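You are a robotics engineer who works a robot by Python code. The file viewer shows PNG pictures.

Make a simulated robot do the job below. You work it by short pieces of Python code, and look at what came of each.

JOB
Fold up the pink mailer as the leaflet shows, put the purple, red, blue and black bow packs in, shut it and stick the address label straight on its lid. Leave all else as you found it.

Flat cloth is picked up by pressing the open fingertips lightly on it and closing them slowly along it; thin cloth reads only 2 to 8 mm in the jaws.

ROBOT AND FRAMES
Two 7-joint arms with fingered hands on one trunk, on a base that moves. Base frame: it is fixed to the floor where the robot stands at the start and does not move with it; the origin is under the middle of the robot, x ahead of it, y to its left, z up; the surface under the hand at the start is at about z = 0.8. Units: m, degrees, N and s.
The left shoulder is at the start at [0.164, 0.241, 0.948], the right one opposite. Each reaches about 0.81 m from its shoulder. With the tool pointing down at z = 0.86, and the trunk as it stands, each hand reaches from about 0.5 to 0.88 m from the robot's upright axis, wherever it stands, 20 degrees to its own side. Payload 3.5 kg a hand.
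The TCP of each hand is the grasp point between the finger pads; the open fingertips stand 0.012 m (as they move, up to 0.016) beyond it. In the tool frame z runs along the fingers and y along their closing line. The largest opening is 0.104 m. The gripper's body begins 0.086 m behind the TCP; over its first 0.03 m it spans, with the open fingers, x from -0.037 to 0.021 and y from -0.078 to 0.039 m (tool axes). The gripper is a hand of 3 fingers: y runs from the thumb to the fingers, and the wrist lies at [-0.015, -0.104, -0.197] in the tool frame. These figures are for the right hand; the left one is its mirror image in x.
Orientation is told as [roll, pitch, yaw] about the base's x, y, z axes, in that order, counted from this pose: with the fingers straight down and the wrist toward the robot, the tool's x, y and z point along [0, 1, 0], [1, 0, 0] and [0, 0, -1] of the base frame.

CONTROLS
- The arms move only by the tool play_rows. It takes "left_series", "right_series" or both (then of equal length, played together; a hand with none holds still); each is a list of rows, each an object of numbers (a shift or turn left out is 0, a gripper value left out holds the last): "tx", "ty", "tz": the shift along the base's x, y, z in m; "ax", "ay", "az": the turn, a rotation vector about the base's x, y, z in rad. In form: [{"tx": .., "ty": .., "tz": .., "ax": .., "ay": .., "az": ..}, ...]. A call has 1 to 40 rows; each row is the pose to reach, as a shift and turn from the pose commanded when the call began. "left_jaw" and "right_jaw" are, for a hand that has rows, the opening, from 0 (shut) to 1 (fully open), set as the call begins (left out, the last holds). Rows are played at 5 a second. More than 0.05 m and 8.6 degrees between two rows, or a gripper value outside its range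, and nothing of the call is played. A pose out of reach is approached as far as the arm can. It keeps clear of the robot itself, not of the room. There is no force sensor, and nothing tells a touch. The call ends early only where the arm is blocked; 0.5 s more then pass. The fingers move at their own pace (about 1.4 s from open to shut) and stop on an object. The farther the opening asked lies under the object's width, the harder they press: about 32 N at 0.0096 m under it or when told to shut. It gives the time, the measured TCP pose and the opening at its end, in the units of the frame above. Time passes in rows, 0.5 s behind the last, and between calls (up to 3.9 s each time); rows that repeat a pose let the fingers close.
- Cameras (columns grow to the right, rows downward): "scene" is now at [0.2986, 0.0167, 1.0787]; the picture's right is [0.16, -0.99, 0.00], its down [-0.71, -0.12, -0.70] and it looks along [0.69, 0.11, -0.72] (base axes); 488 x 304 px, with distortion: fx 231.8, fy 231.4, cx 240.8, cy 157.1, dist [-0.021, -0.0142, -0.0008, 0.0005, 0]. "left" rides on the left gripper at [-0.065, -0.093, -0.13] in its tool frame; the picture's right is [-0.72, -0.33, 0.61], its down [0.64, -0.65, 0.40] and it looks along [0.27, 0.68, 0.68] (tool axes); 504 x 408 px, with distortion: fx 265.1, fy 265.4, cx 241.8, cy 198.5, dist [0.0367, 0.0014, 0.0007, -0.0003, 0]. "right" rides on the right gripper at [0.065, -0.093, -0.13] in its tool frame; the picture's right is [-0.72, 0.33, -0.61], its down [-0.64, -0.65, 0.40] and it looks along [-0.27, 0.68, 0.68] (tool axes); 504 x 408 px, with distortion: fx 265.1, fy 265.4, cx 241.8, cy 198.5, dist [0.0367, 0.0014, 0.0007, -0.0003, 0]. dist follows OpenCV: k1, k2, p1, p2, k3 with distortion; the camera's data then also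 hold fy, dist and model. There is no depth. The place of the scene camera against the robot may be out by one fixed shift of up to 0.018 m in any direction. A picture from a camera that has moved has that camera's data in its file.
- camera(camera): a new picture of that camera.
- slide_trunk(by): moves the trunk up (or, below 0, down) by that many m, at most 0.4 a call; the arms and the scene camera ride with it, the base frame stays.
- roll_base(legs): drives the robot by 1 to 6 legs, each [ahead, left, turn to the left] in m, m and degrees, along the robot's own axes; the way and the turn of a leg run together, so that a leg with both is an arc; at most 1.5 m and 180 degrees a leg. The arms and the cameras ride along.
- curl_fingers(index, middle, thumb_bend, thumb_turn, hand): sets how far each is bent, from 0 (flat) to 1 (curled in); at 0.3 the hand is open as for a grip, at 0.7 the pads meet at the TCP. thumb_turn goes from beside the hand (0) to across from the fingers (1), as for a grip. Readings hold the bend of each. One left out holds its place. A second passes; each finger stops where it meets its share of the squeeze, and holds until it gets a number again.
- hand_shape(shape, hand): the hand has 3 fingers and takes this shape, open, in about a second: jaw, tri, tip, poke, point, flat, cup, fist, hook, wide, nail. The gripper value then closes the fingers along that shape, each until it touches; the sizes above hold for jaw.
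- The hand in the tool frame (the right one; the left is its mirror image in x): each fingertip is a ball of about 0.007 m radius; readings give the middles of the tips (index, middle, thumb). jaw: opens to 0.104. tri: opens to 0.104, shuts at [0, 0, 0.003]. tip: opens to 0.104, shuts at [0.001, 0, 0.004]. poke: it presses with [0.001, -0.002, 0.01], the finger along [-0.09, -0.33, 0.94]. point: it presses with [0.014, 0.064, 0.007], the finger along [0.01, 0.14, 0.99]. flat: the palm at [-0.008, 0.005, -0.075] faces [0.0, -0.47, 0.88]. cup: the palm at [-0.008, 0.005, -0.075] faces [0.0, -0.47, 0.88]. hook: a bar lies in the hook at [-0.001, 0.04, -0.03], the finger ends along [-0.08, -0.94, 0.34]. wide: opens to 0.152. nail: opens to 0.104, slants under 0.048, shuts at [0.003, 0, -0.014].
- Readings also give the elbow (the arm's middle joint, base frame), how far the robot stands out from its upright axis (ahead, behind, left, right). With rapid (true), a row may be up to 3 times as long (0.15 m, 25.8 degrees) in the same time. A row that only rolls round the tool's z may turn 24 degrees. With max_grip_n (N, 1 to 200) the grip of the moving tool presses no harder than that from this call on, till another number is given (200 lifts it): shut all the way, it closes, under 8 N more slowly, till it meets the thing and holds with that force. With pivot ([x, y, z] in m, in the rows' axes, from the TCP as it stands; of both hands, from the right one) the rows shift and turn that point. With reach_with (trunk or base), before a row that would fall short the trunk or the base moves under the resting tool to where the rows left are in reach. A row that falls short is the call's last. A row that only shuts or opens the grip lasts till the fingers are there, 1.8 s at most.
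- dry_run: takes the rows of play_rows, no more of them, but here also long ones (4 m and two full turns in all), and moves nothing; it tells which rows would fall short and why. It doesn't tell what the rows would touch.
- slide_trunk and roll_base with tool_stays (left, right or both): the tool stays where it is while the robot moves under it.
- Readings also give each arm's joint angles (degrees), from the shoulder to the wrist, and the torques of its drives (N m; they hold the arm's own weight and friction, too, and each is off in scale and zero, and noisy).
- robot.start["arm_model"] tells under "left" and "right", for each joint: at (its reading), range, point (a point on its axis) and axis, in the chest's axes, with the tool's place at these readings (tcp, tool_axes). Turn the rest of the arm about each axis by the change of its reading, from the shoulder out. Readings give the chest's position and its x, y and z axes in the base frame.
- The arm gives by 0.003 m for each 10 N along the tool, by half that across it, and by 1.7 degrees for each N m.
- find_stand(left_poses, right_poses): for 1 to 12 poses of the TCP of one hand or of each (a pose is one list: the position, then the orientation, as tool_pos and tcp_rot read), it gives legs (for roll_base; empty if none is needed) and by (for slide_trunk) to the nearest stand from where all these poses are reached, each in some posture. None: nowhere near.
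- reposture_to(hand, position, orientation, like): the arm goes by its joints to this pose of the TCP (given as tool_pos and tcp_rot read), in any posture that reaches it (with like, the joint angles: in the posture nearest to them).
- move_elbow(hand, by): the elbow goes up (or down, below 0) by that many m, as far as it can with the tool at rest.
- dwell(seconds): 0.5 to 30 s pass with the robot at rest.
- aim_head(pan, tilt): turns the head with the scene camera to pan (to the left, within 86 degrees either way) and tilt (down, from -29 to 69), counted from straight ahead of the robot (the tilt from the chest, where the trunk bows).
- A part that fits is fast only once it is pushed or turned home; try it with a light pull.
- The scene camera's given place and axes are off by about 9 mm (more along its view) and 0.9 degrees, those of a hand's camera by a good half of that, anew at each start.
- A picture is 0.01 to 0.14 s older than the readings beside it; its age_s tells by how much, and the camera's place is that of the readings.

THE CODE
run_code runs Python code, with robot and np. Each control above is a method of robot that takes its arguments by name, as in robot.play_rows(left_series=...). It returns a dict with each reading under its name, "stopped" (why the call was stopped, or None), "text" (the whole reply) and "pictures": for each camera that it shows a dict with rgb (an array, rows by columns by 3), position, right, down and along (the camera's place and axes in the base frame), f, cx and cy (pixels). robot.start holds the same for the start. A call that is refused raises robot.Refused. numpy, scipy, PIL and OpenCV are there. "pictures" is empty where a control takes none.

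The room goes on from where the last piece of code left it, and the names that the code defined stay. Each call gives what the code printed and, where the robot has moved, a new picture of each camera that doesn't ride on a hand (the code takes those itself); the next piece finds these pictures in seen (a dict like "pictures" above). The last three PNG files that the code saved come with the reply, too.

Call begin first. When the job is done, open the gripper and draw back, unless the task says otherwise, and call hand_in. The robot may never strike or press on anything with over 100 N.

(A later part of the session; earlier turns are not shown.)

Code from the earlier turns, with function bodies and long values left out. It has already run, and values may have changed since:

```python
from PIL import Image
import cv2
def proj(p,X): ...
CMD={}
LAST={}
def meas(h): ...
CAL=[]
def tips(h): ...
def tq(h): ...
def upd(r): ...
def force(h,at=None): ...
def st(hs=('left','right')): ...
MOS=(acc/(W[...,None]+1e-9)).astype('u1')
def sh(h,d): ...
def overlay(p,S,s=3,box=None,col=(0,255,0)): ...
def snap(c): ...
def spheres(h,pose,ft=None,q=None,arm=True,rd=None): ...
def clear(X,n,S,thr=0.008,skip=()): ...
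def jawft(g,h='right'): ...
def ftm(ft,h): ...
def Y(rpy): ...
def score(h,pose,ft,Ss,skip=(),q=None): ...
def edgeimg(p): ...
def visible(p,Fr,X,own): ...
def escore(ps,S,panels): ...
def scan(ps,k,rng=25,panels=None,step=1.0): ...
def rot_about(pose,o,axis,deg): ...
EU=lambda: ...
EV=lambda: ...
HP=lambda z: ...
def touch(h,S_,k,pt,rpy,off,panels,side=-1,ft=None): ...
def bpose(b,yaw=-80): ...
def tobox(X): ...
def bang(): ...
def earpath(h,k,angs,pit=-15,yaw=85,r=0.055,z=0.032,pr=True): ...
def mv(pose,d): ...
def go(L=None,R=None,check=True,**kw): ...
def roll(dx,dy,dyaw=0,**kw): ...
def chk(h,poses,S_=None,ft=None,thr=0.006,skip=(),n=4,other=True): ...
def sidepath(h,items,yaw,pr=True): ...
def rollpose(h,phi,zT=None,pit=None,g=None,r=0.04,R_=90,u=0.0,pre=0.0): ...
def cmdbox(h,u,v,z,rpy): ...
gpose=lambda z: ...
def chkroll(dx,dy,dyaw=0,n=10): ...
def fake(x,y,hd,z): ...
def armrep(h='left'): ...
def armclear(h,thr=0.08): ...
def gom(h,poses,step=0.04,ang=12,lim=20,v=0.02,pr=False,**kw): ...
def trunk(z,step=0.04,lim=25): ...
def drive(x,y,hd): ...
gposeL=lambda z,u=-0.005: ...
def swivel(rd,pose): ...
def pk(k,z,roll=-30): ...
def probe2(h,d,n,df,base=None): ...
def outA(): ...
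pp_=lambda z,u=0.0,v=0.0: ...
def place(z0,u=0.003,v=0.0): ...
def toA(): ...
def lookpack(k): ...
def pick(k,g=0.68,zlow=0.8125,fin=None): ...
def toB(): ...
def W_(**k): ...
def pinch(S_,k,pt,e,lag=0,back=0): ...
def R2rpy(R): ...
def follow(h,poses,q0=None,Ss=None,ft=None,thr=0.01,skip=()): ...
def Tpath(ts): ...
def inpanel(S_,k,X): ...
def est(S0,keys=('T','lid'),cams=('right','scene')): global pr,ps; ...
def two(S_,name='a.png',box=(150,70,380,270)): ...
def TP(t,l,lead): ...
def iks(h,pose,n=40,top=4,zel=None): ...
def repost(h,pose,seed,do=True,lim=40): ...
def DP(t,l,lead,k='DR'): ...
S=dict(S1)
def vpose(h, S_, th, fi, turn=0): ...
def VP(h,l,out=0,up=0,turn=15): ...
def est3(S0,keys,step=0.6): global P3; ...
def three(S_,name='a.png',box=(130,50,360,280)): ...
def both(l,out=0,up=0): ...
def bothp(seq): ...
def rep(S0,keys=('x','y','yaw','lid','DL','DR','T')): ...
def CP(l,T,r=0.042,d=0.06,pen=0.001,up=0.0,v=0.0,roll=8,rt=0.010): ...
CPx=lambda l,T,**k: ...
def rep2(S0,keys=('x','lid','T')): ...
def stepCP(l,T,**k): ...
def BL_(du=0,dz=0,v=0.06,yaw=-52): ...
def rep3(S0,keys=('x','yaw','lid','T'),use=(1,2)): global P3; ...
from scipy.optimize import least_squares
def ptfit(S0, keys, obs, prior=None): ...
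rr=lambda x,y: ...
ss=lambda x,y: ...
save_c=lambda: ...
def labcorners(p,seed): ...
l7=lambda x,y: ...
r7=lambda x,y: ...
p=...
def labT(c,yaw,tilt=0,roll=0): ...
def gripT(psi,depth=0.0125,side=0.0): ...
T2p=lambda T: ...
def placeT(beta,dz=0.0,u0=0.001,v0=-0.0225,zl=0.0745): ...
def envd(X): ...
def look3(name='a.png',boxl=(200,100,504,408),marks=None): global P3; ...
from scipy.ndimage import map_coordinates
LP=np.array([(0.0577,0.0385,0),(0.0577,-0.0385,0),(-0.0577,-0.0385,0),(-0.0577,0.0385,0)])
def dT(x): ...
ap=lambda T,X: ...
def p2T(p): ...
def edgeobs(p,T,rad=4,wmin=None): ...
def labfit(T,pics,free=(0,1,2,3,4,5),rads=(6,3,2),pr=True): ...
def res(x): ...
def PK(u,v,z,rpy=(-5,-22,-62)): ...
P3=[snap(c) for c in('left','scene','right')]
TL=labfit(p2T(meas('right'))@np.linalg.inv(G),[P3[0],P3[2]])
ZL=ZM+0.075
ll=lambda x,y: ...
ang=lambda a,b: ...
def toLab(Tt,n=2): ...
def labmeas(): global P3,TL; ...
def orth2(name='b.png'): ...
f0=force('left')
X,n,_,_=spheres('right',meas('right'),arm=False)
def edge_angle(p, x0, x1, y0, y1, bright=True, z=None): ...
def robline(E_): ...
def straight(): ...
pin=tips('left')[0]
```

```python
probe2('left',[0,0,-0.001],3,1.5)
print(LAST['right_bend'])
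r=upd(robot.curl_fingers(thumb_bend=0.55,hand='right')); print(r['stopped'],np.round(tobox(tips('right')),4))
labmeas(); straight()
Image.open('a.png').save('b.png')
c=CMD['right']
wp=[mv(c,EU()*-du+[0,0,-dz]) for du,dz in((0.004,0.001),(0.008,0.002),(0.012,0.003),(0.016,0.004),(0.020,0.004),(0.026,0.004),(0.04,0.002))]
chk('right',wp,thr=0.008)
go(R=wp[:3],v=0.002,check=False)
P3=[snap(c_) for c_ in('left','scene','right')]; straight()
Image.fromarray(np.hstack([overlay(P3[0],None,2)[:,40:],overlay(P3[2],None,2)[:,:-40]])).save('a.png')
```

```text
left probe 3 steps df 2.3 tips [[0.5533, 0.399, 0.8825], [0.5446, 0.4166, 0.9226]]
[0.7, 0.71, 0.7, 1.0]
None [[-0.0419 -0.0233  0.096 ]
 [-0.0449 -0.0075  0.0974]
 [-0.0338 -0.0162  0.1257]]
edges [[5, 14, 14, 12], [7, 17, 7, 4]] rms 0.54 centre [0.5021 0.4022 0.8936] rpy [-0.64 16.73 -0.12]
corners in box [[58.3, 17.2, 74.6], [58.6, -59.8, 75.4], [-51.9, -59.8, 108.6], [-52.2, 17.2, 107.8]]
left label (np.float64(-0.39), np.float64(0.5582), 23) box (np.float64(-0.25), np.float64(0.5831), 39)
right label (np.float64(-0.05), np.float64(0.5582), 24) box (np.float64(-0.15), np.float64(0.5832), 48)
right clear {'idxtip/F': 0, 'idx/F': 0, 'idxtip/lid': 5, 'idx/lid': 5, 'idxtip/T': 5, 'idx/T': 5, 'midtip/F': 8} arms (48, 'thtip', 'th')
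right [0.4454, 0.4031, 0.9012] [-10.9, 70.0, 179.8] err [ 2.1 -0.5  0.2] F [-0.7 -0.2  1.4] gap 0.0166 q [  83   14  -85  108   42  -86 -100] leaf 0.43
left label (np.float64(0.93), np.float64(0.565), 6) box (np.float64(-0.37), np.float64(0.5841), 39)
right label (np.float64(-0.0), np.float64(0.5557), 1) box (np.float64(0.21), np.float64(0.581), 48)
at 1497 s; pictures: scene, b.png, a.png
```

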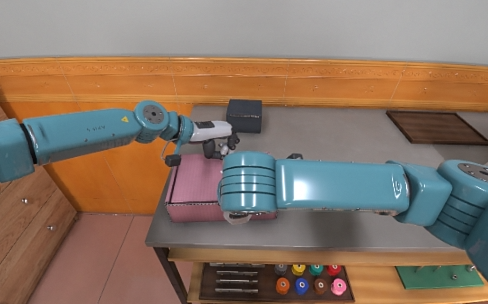

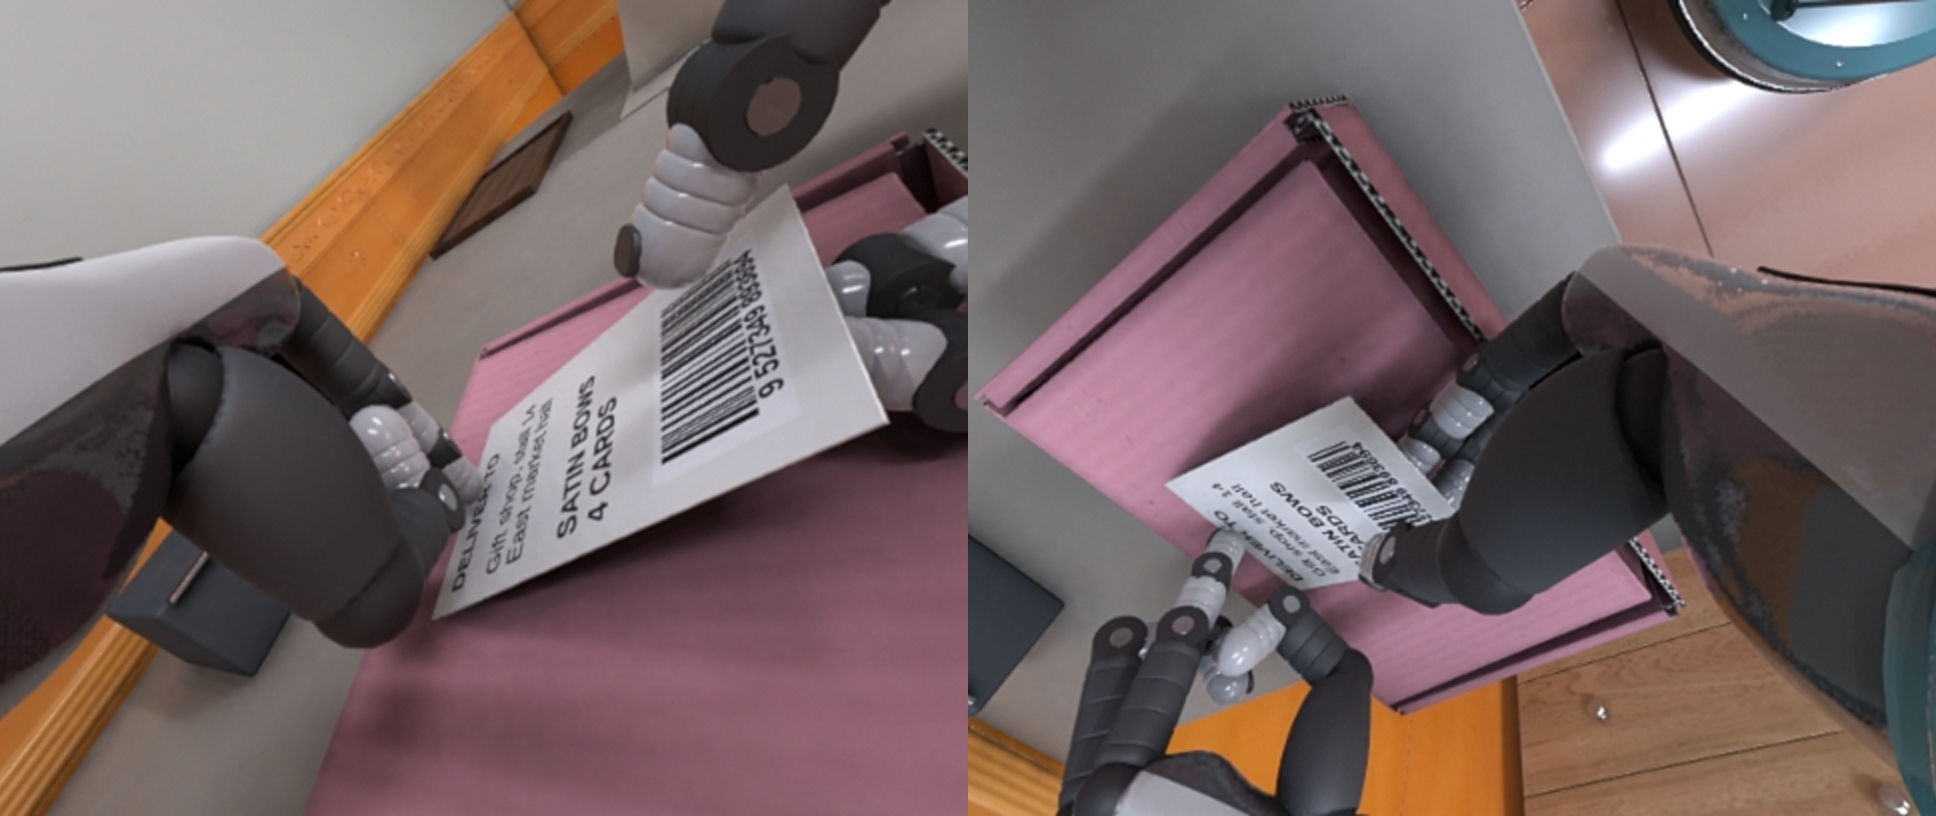

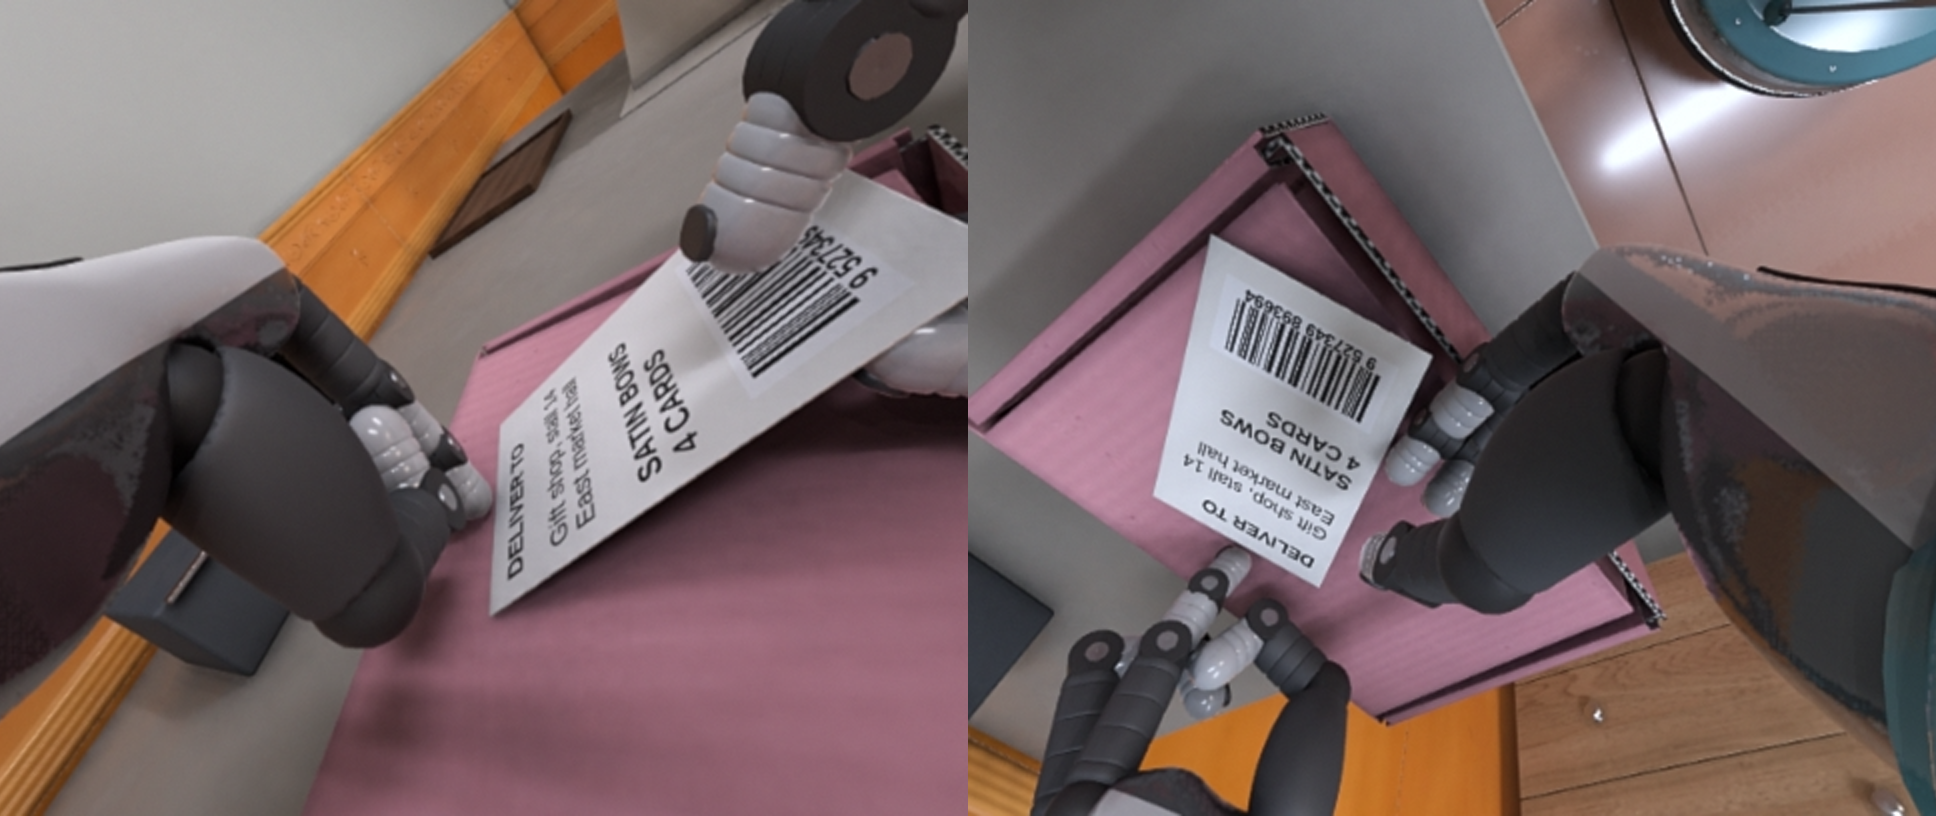

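```python
upd(robot.dwell(seconds=0.5))
Pold=P3
P3=[snap(c_) for c_ in('left','scene','right')]
Image.fromarray(np.hstack([overlay(P3[0],None,2)[:,40:],overlay(P3[2],None,2)[:,:-40]])).save('a.png')
def cornerfit(obs,T0):
    r=least_squares(lambda x:np.concatenate([proj(p,ap(T0@dT(x),LP[[i]]))[0]-uv for p,i,uv in obs]+[0.002*x]),np.zeros(6)); print(np.round(r.fun[:-6],1)); return T0@dT(r.x)
T1=cornerfit([(Pold[2],0,rr(1319,587)),(Pold[2],1,rr(1153,494)),(Pold[2],2,rr(1211,235)),(Pold[2],3,rr(1432,353)),(Pold[0],0,ll(491,615)),(Pold[0],1,ll(499,425))],TL)
T1=labfit(T1,[Pold[0],Pold[2]],rads=(3,2)); print(np.round(tobox(ap(T1,LP))*1000,1).tolist())
print('right tips',np.round(tobox(tips('right'))*1000,1).tolist(),'in label',np.round(ap(np.linalg.inv(T1),tips('right'))*1000,1).tolist(),'pin',np.round(tobox(tips('left')[0])*1000,1))
st()
```

```text
[ -4.2  -6.8  -5.6   3.8   8.2  11.4  -2.1   4.5  13.5 -12.   -7.    9.6]
edges [[2, 2, 3, 3], [16, 6, 0, 0]] rms 1.29 centre [0.4971 0.3765 0.8668] rpy [ 6.06 -5.2  21.29]
[[37.4, 9.5, 74.1], [66.1, -61.5, 66.0], [-40.9, -103.5, 55.5], [-69.6, -32.5, 63.6]]
right tips [[-51.2, -25.2, 92.4], [-54.2, -9.5, 93.8], [-43.1, -18.1, 122.1]] in label [[-35.4, 41.3, 26.7], [-32.3, 57.1, 26.2], [-22.6, 48.0, 54.9]] pin [ 48.9 -12.5  80.5]
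left [0.557, 0.4025, 0.8837] [-4.7, -22.1, -62.2] err [ 1.4 -0.5  2. ] F [-0.6 -0.   4.5] gap 0.0 q [  95   26 -102   67  -39   25  126] 
right [0.4452, 0.4032, 0.9013] [-10.8, 70.0, 179.8] err [ 1.9 -0.4  0.3] F [-1.2 -0.4  1.3] gap 0.0166 q [  83   14  -85  108   42  -86 -100] leaf 0.43
at 1498 s; pictures: scene, a.png
```

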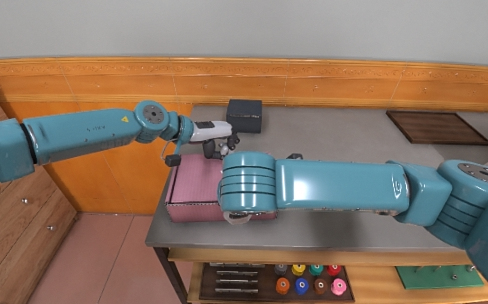

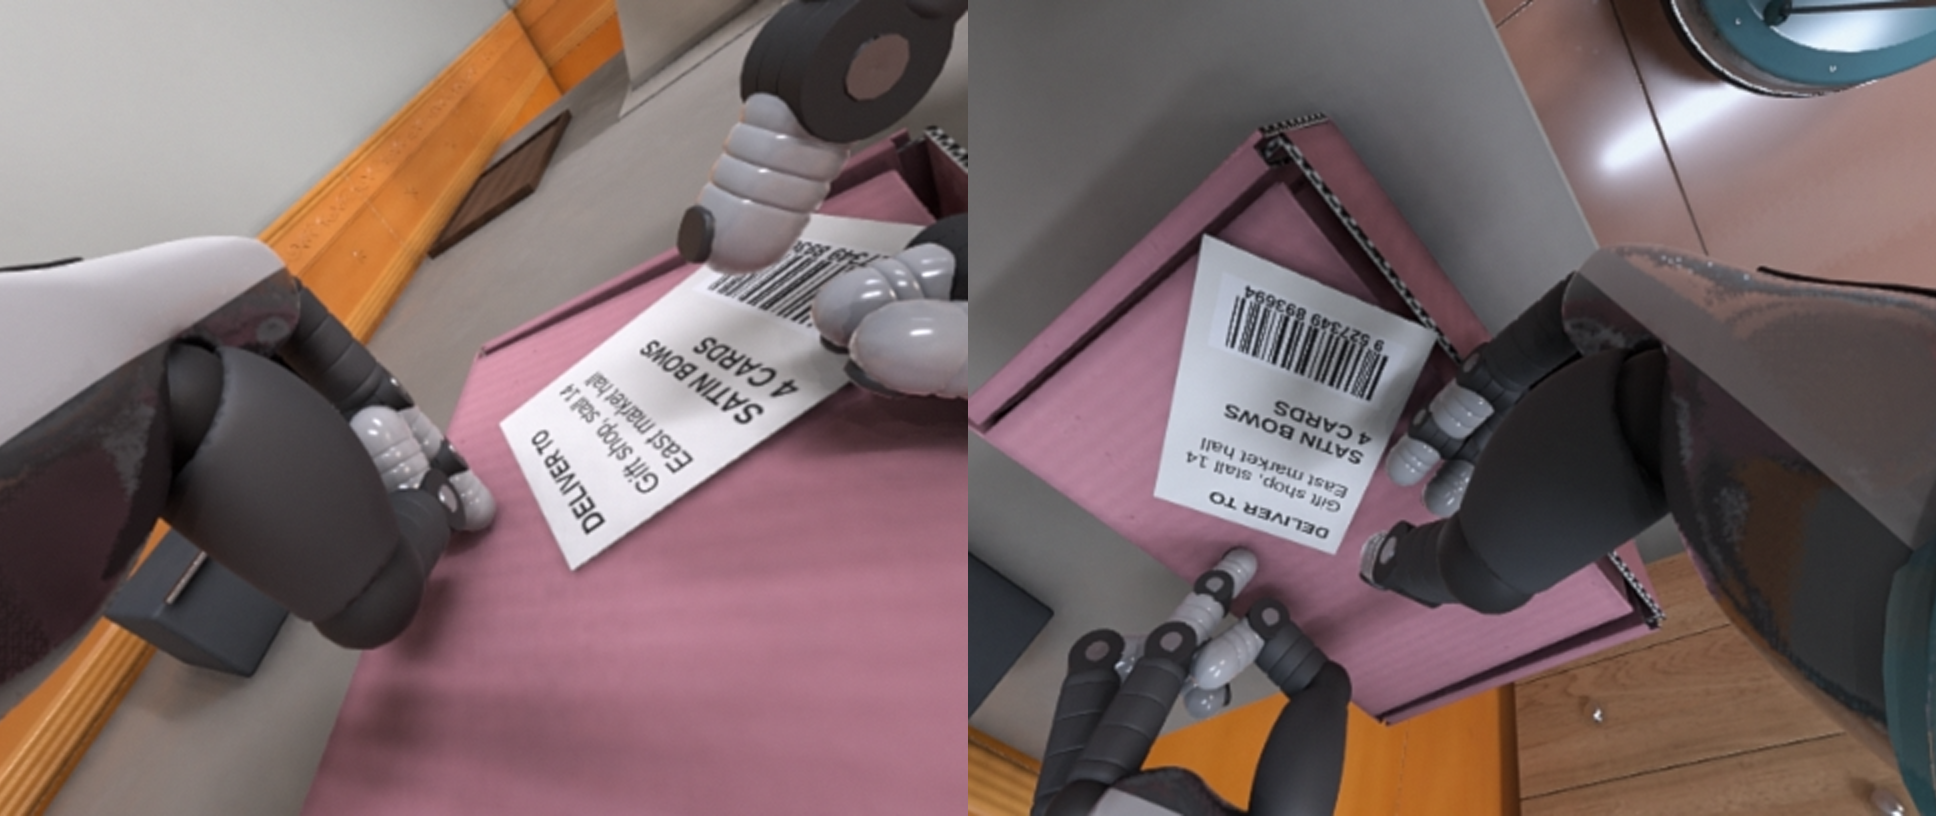

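```python
import inspect
st()
print(S, TL)
```

```text
left [0.557, 0.4025, 0.8837] [-4.7, -22.1, -62.2] err [ 1.4 -0.5  2. ] F [-0.6 -0.   4.5] gap 0.0 q [  95   26 -102   67  -39   25  126] 
right [0.4452, 0.4032, 0.9013] [-10.8, 70.0, 179.8] err [ 1.9 -0.4  0.3] F [-1.2 -0.4  1.3] gap 0.0166 q [  83   14  -85  108   42  -86 -100] leaf 0.43
{'x': 0.499, 'y': 0.4235, 'yaw': -0.15, 'F': 85.5, 'FL': 90.0, 'FR': 90.0, 'B': 89.0, 'lid': 92, 'DL': 87, 'BL': 90.0, 'BR': 90.0, 'R': 90.0, 'R1': 90.0, 'R2': 90.0, 'L': 90.0, 'L1': 90.0, 'L2': 90.0, 'T': 88, 'DR': 87} [[ 0.9577 -0.0011  0.2879  0.5021]
 [-0.0021  0.9999  0.0106  0.4022]
 [-0.2879 -0.0107  0.9576  0.8936]
 [ 0.      0.      0.      1.    ]]
at 1498 s; pictures: none, as the robot has not moved
```

```python
look3('a.png'); orth2('b.png')
```

```text
at 1498 s; pictures: a.png, b.png
```

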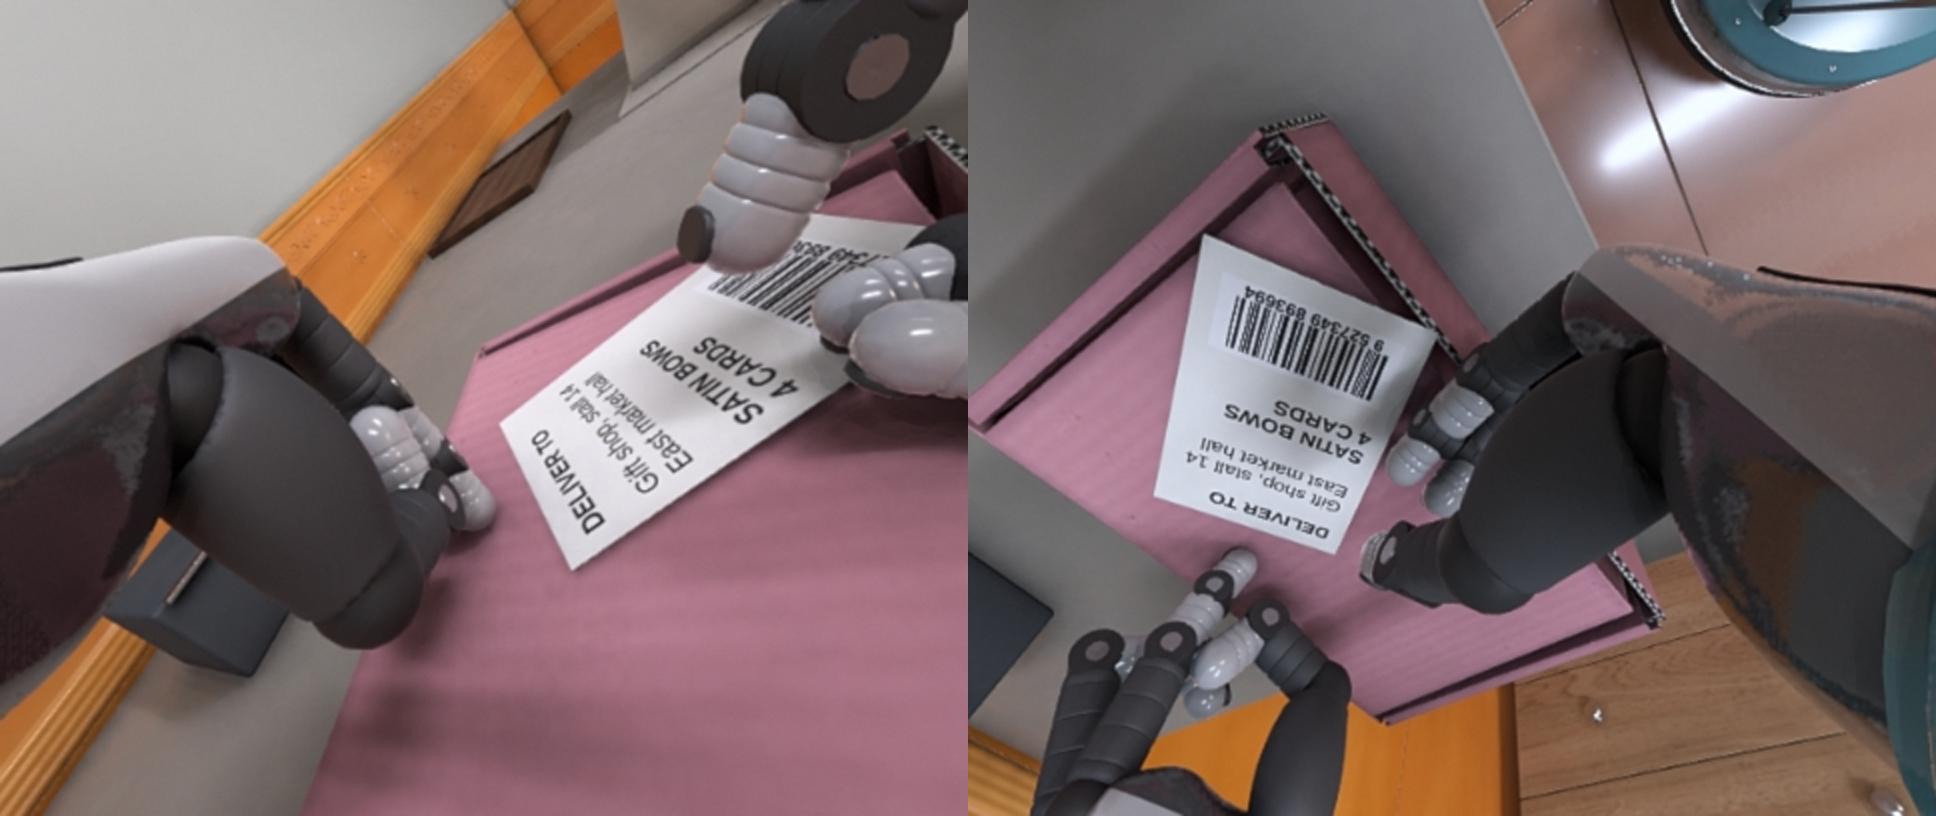

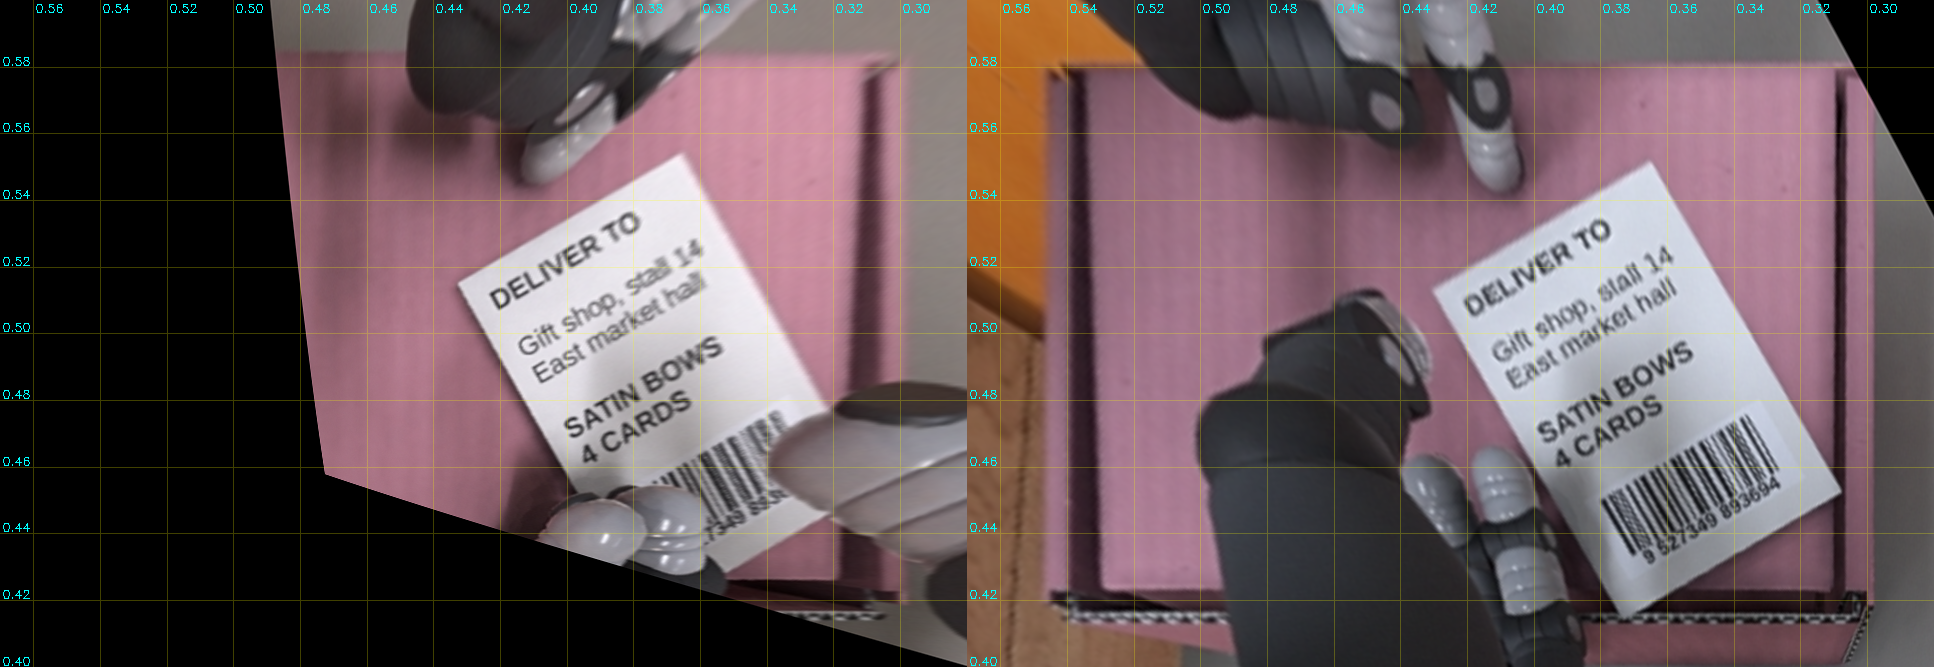

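```python
T0=cornerfit([(P3[2],0,rr(1335,554)),(P3[2],1,rr(1154,495)),(P3[2],2,rr(1203,234)),(P3[2],3,rr(1437,331)),(P3[0],0,ll(573,571)),(P3[0],1,ll(499,424))],labT(np.array([0.485,0.37,0.877]),30,0) if False else TL)
print(np.round(T0,3))
TL=labfit(T0,[P3[0],P3[2]])
print(np.round([tobox(x) for x in ap(TL,LP)],4))
print(np.round([tobox(x) for x in tips('right')],4))
```

```text
[-0.7  0.7 -1.   0.9  0.2 -0.3 -0.3  0.4  0.8  0.1  0.9  0.5]
[[ 0.863 -0.504 -0.019  0.485]
 [ 0.504  0.864 -0.005  0.37 ]
 [ 0.019 -0.005  1.     0.874]
 [ 0.     0.     0.     1.   ]]
edges [[20, 15, 0, 10], [20, 20, 1, 10]] rms 0.63 centre [0.485  0.3705 0.8765] rpy [-0.2   1.41 29.34]
[[ 0.0174  0.0088  0.073 ]
 [ 0.0553 -0.0582  0.0732]
 [-0.0452 -0.115   0.0761]
 [-0.0831 -0.048   0.0758]]
[[-0.0512 -0.0252  0.0924]
 [-0.0542 -0.0095  0.0938]
 [-0.0431 -0.0181  0.1221]]
at 1498 s; pictures: none, as the robot has not moved
```

```python
go(R=sh('right',[0,0.004,0.03]),v=0.008)
go(L=sh('left',[0,0,0.03]),v=0.006)
look3('a.png'); orth2('b.png')
TL=labfit(TL,[P3[0],P3[2]])
print(np.round([tobox(x) for x in ap(TL,LP)],4))
```

```text
right [0.4444, 0.4096, 0.9322] [-10.8, 70.1, 179.9] err [1.1 2.  1.2] F [-1.  -0.1 -0.2] gap 0.0188 q [  86   13  -82  109   45  -89 -100] leaf 0.44
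left [0.5565, 0.4025, 0.9118] [-4.7, -22.1, -62.5] err [ 0.9 -0.5  0.1] F [ 0.6 -0.3  0. ] gap 0.0 q [ 100   26 -104   69  -39   26  130] 
edges [[19, 18, 4, 10], [0, 16, 9, 8]] rms 0.27 centre [0.4834 0.3703 0.8755] rpy [-0.2   0.23 30.  ]
[[ 0.0151  0.009   0.0732]
 [ 0.0538 -0.0575  0.0734]
 [-0.046  -0.1155  0.0739]
 [-0.0846 -0.0489  0.0736]]
at 1501 s; pictures: scene, a.png, b.png
```

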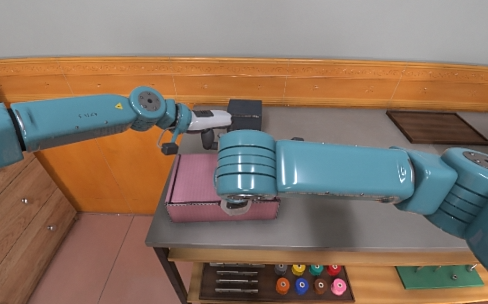

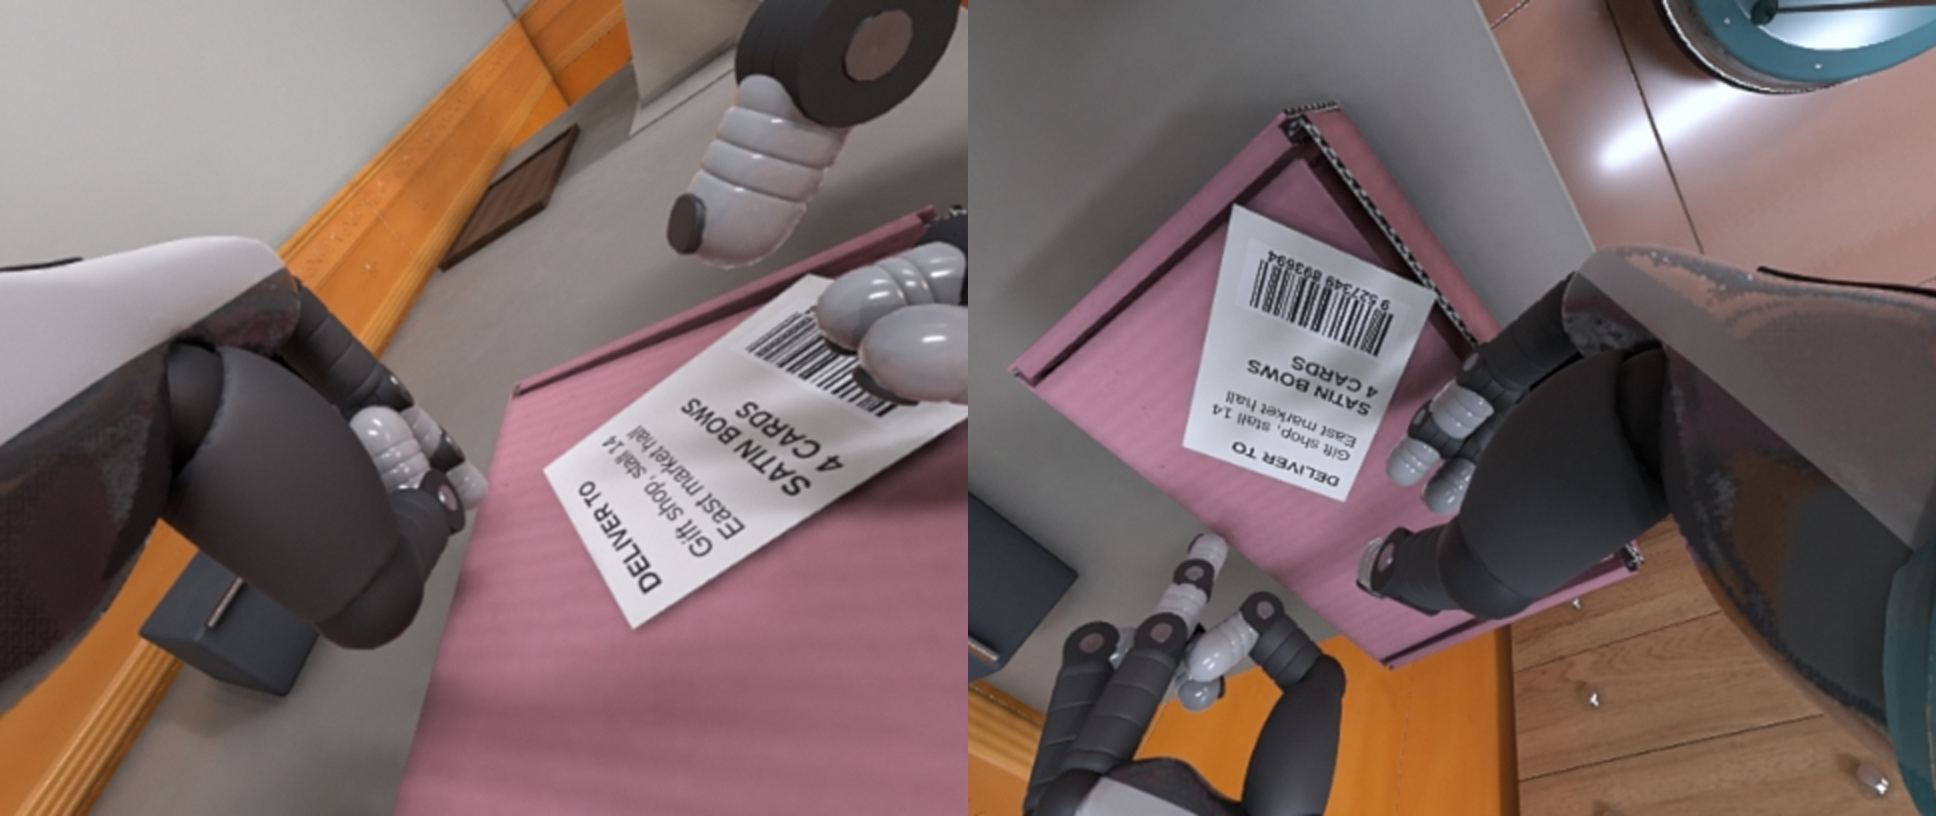

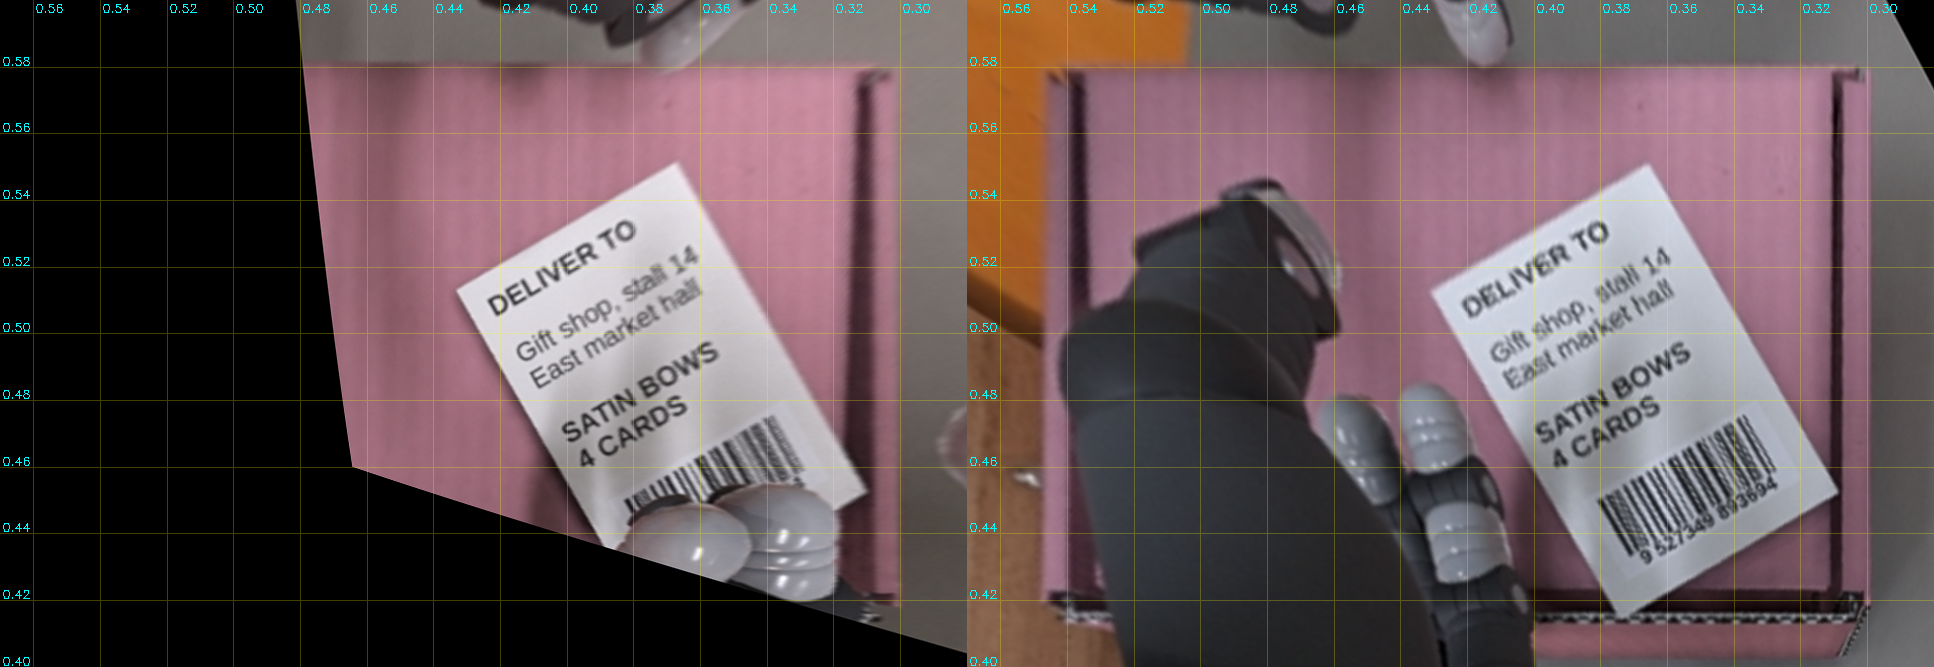

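```python
ims=[]
for k in ['S0','p','p1','pr','R_','ps','C_']:
    x=globals()[k]['rgb']; ims.append(cv2.resize(np.ascontiguousarray(x),(400,320)))
for x in CAL[:13]:
    ims.append(cv2.resize(np.ascontiguousarray(x['rgb']),(400,320)))
print(len(CAL))
while len(ims)%4: ims.append(np.zeros((320,400,3),'u1'))
Image.fromarray(np.vstack([np.hstack(ims[i:i+4]) for i in range(0,len(ims),4)])).save('c.png')
```

```text
20
at 1501 s; pictures: c.png
```

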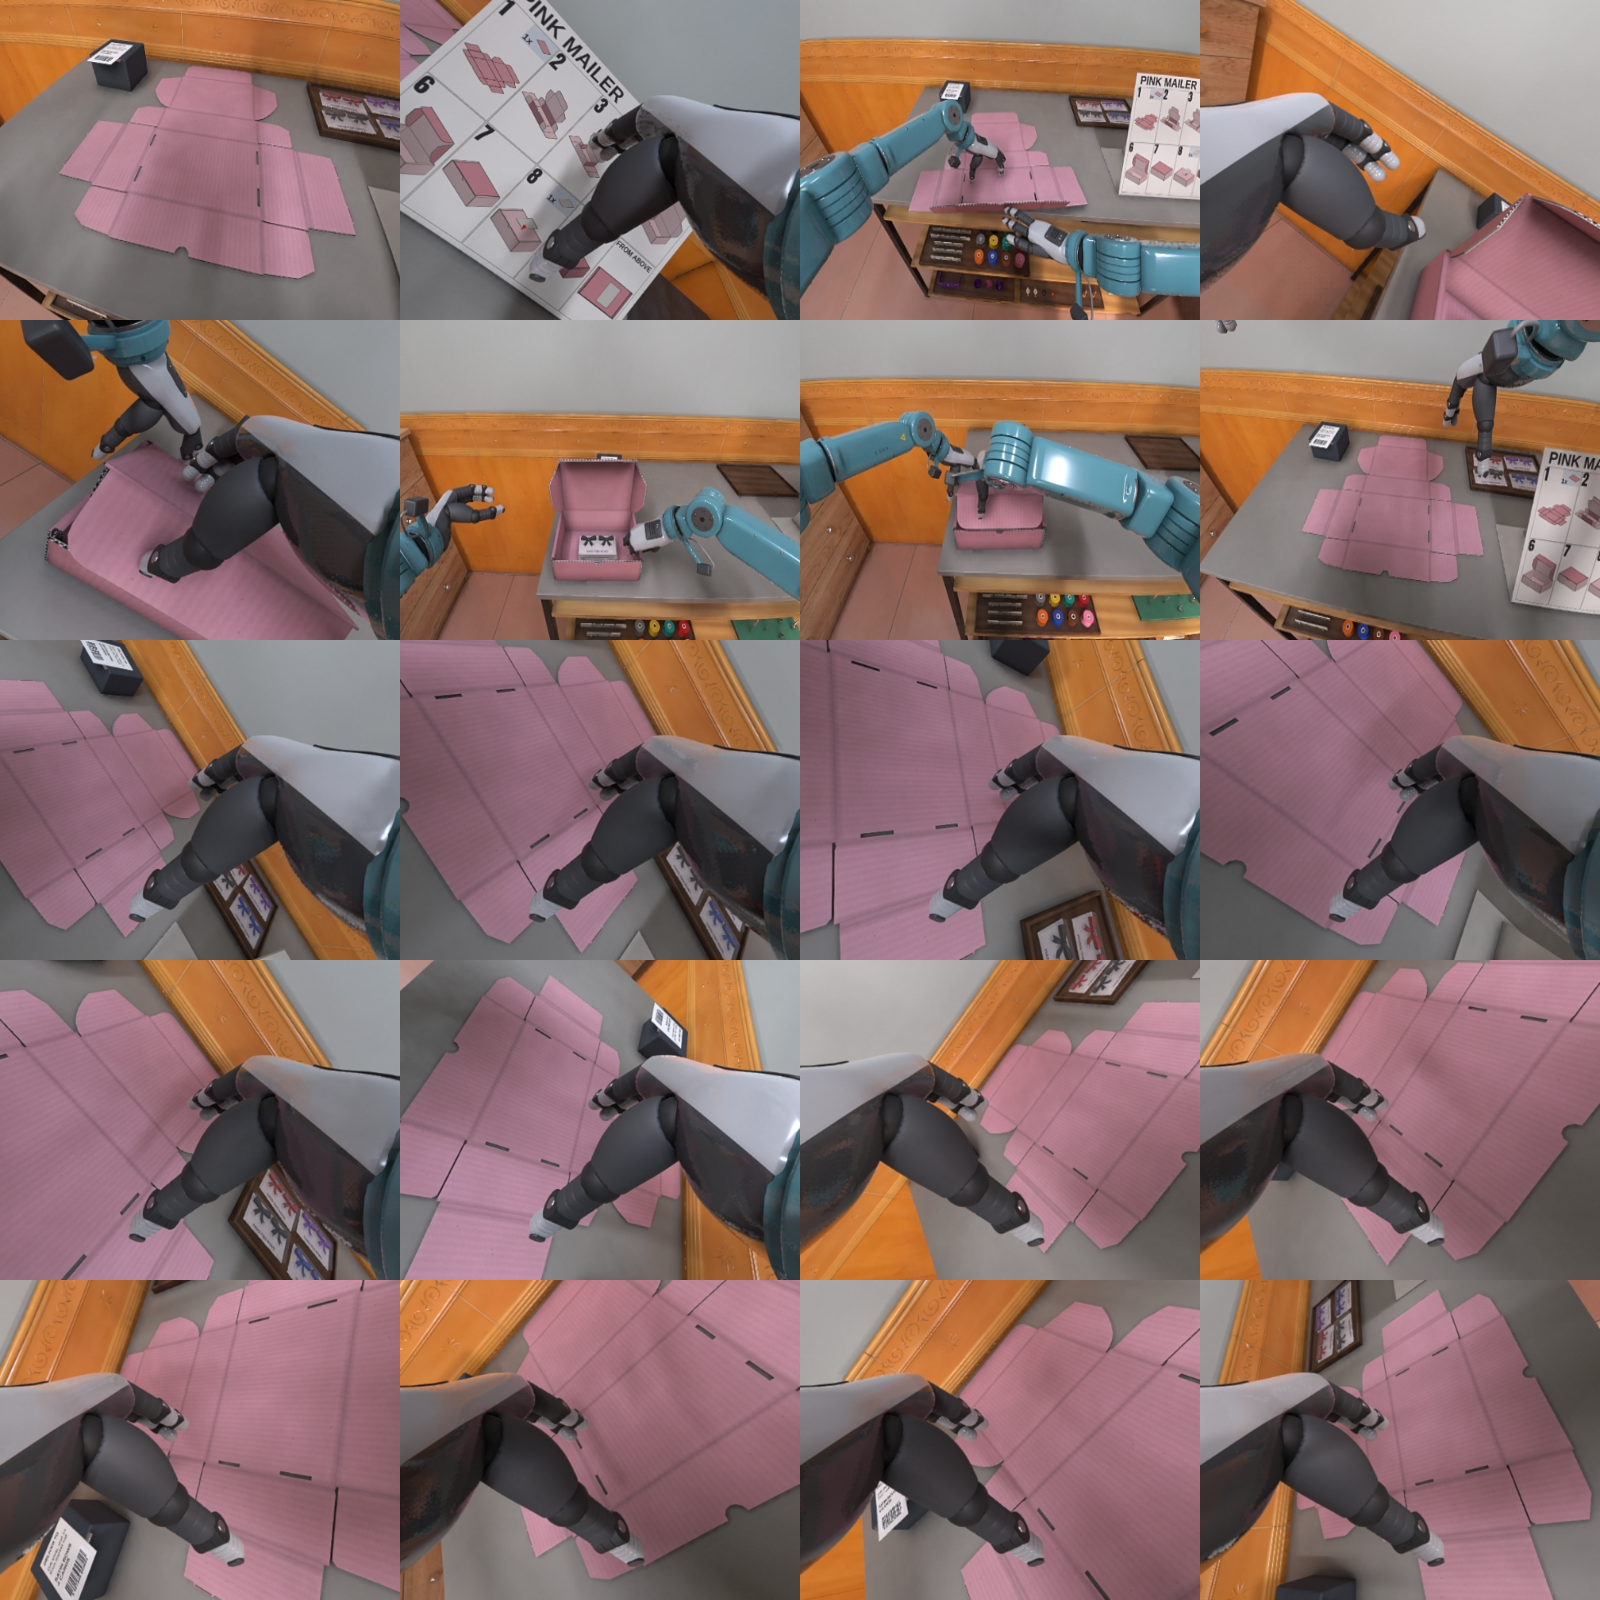

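```python
x=p['rgb']; Image.fromarray(cv2.resize(np.ascontiguousarray(x[150:408,40:380]),None,fx=4,fy=4,interpolation=cv2.INTER_CUBIC)).save('c.png')
Image.fromarray(np.clip(MOS,0,255).astype('u1')).save('b.png')
```

```text
at 1501 s; pictures: c.png, b.png
```

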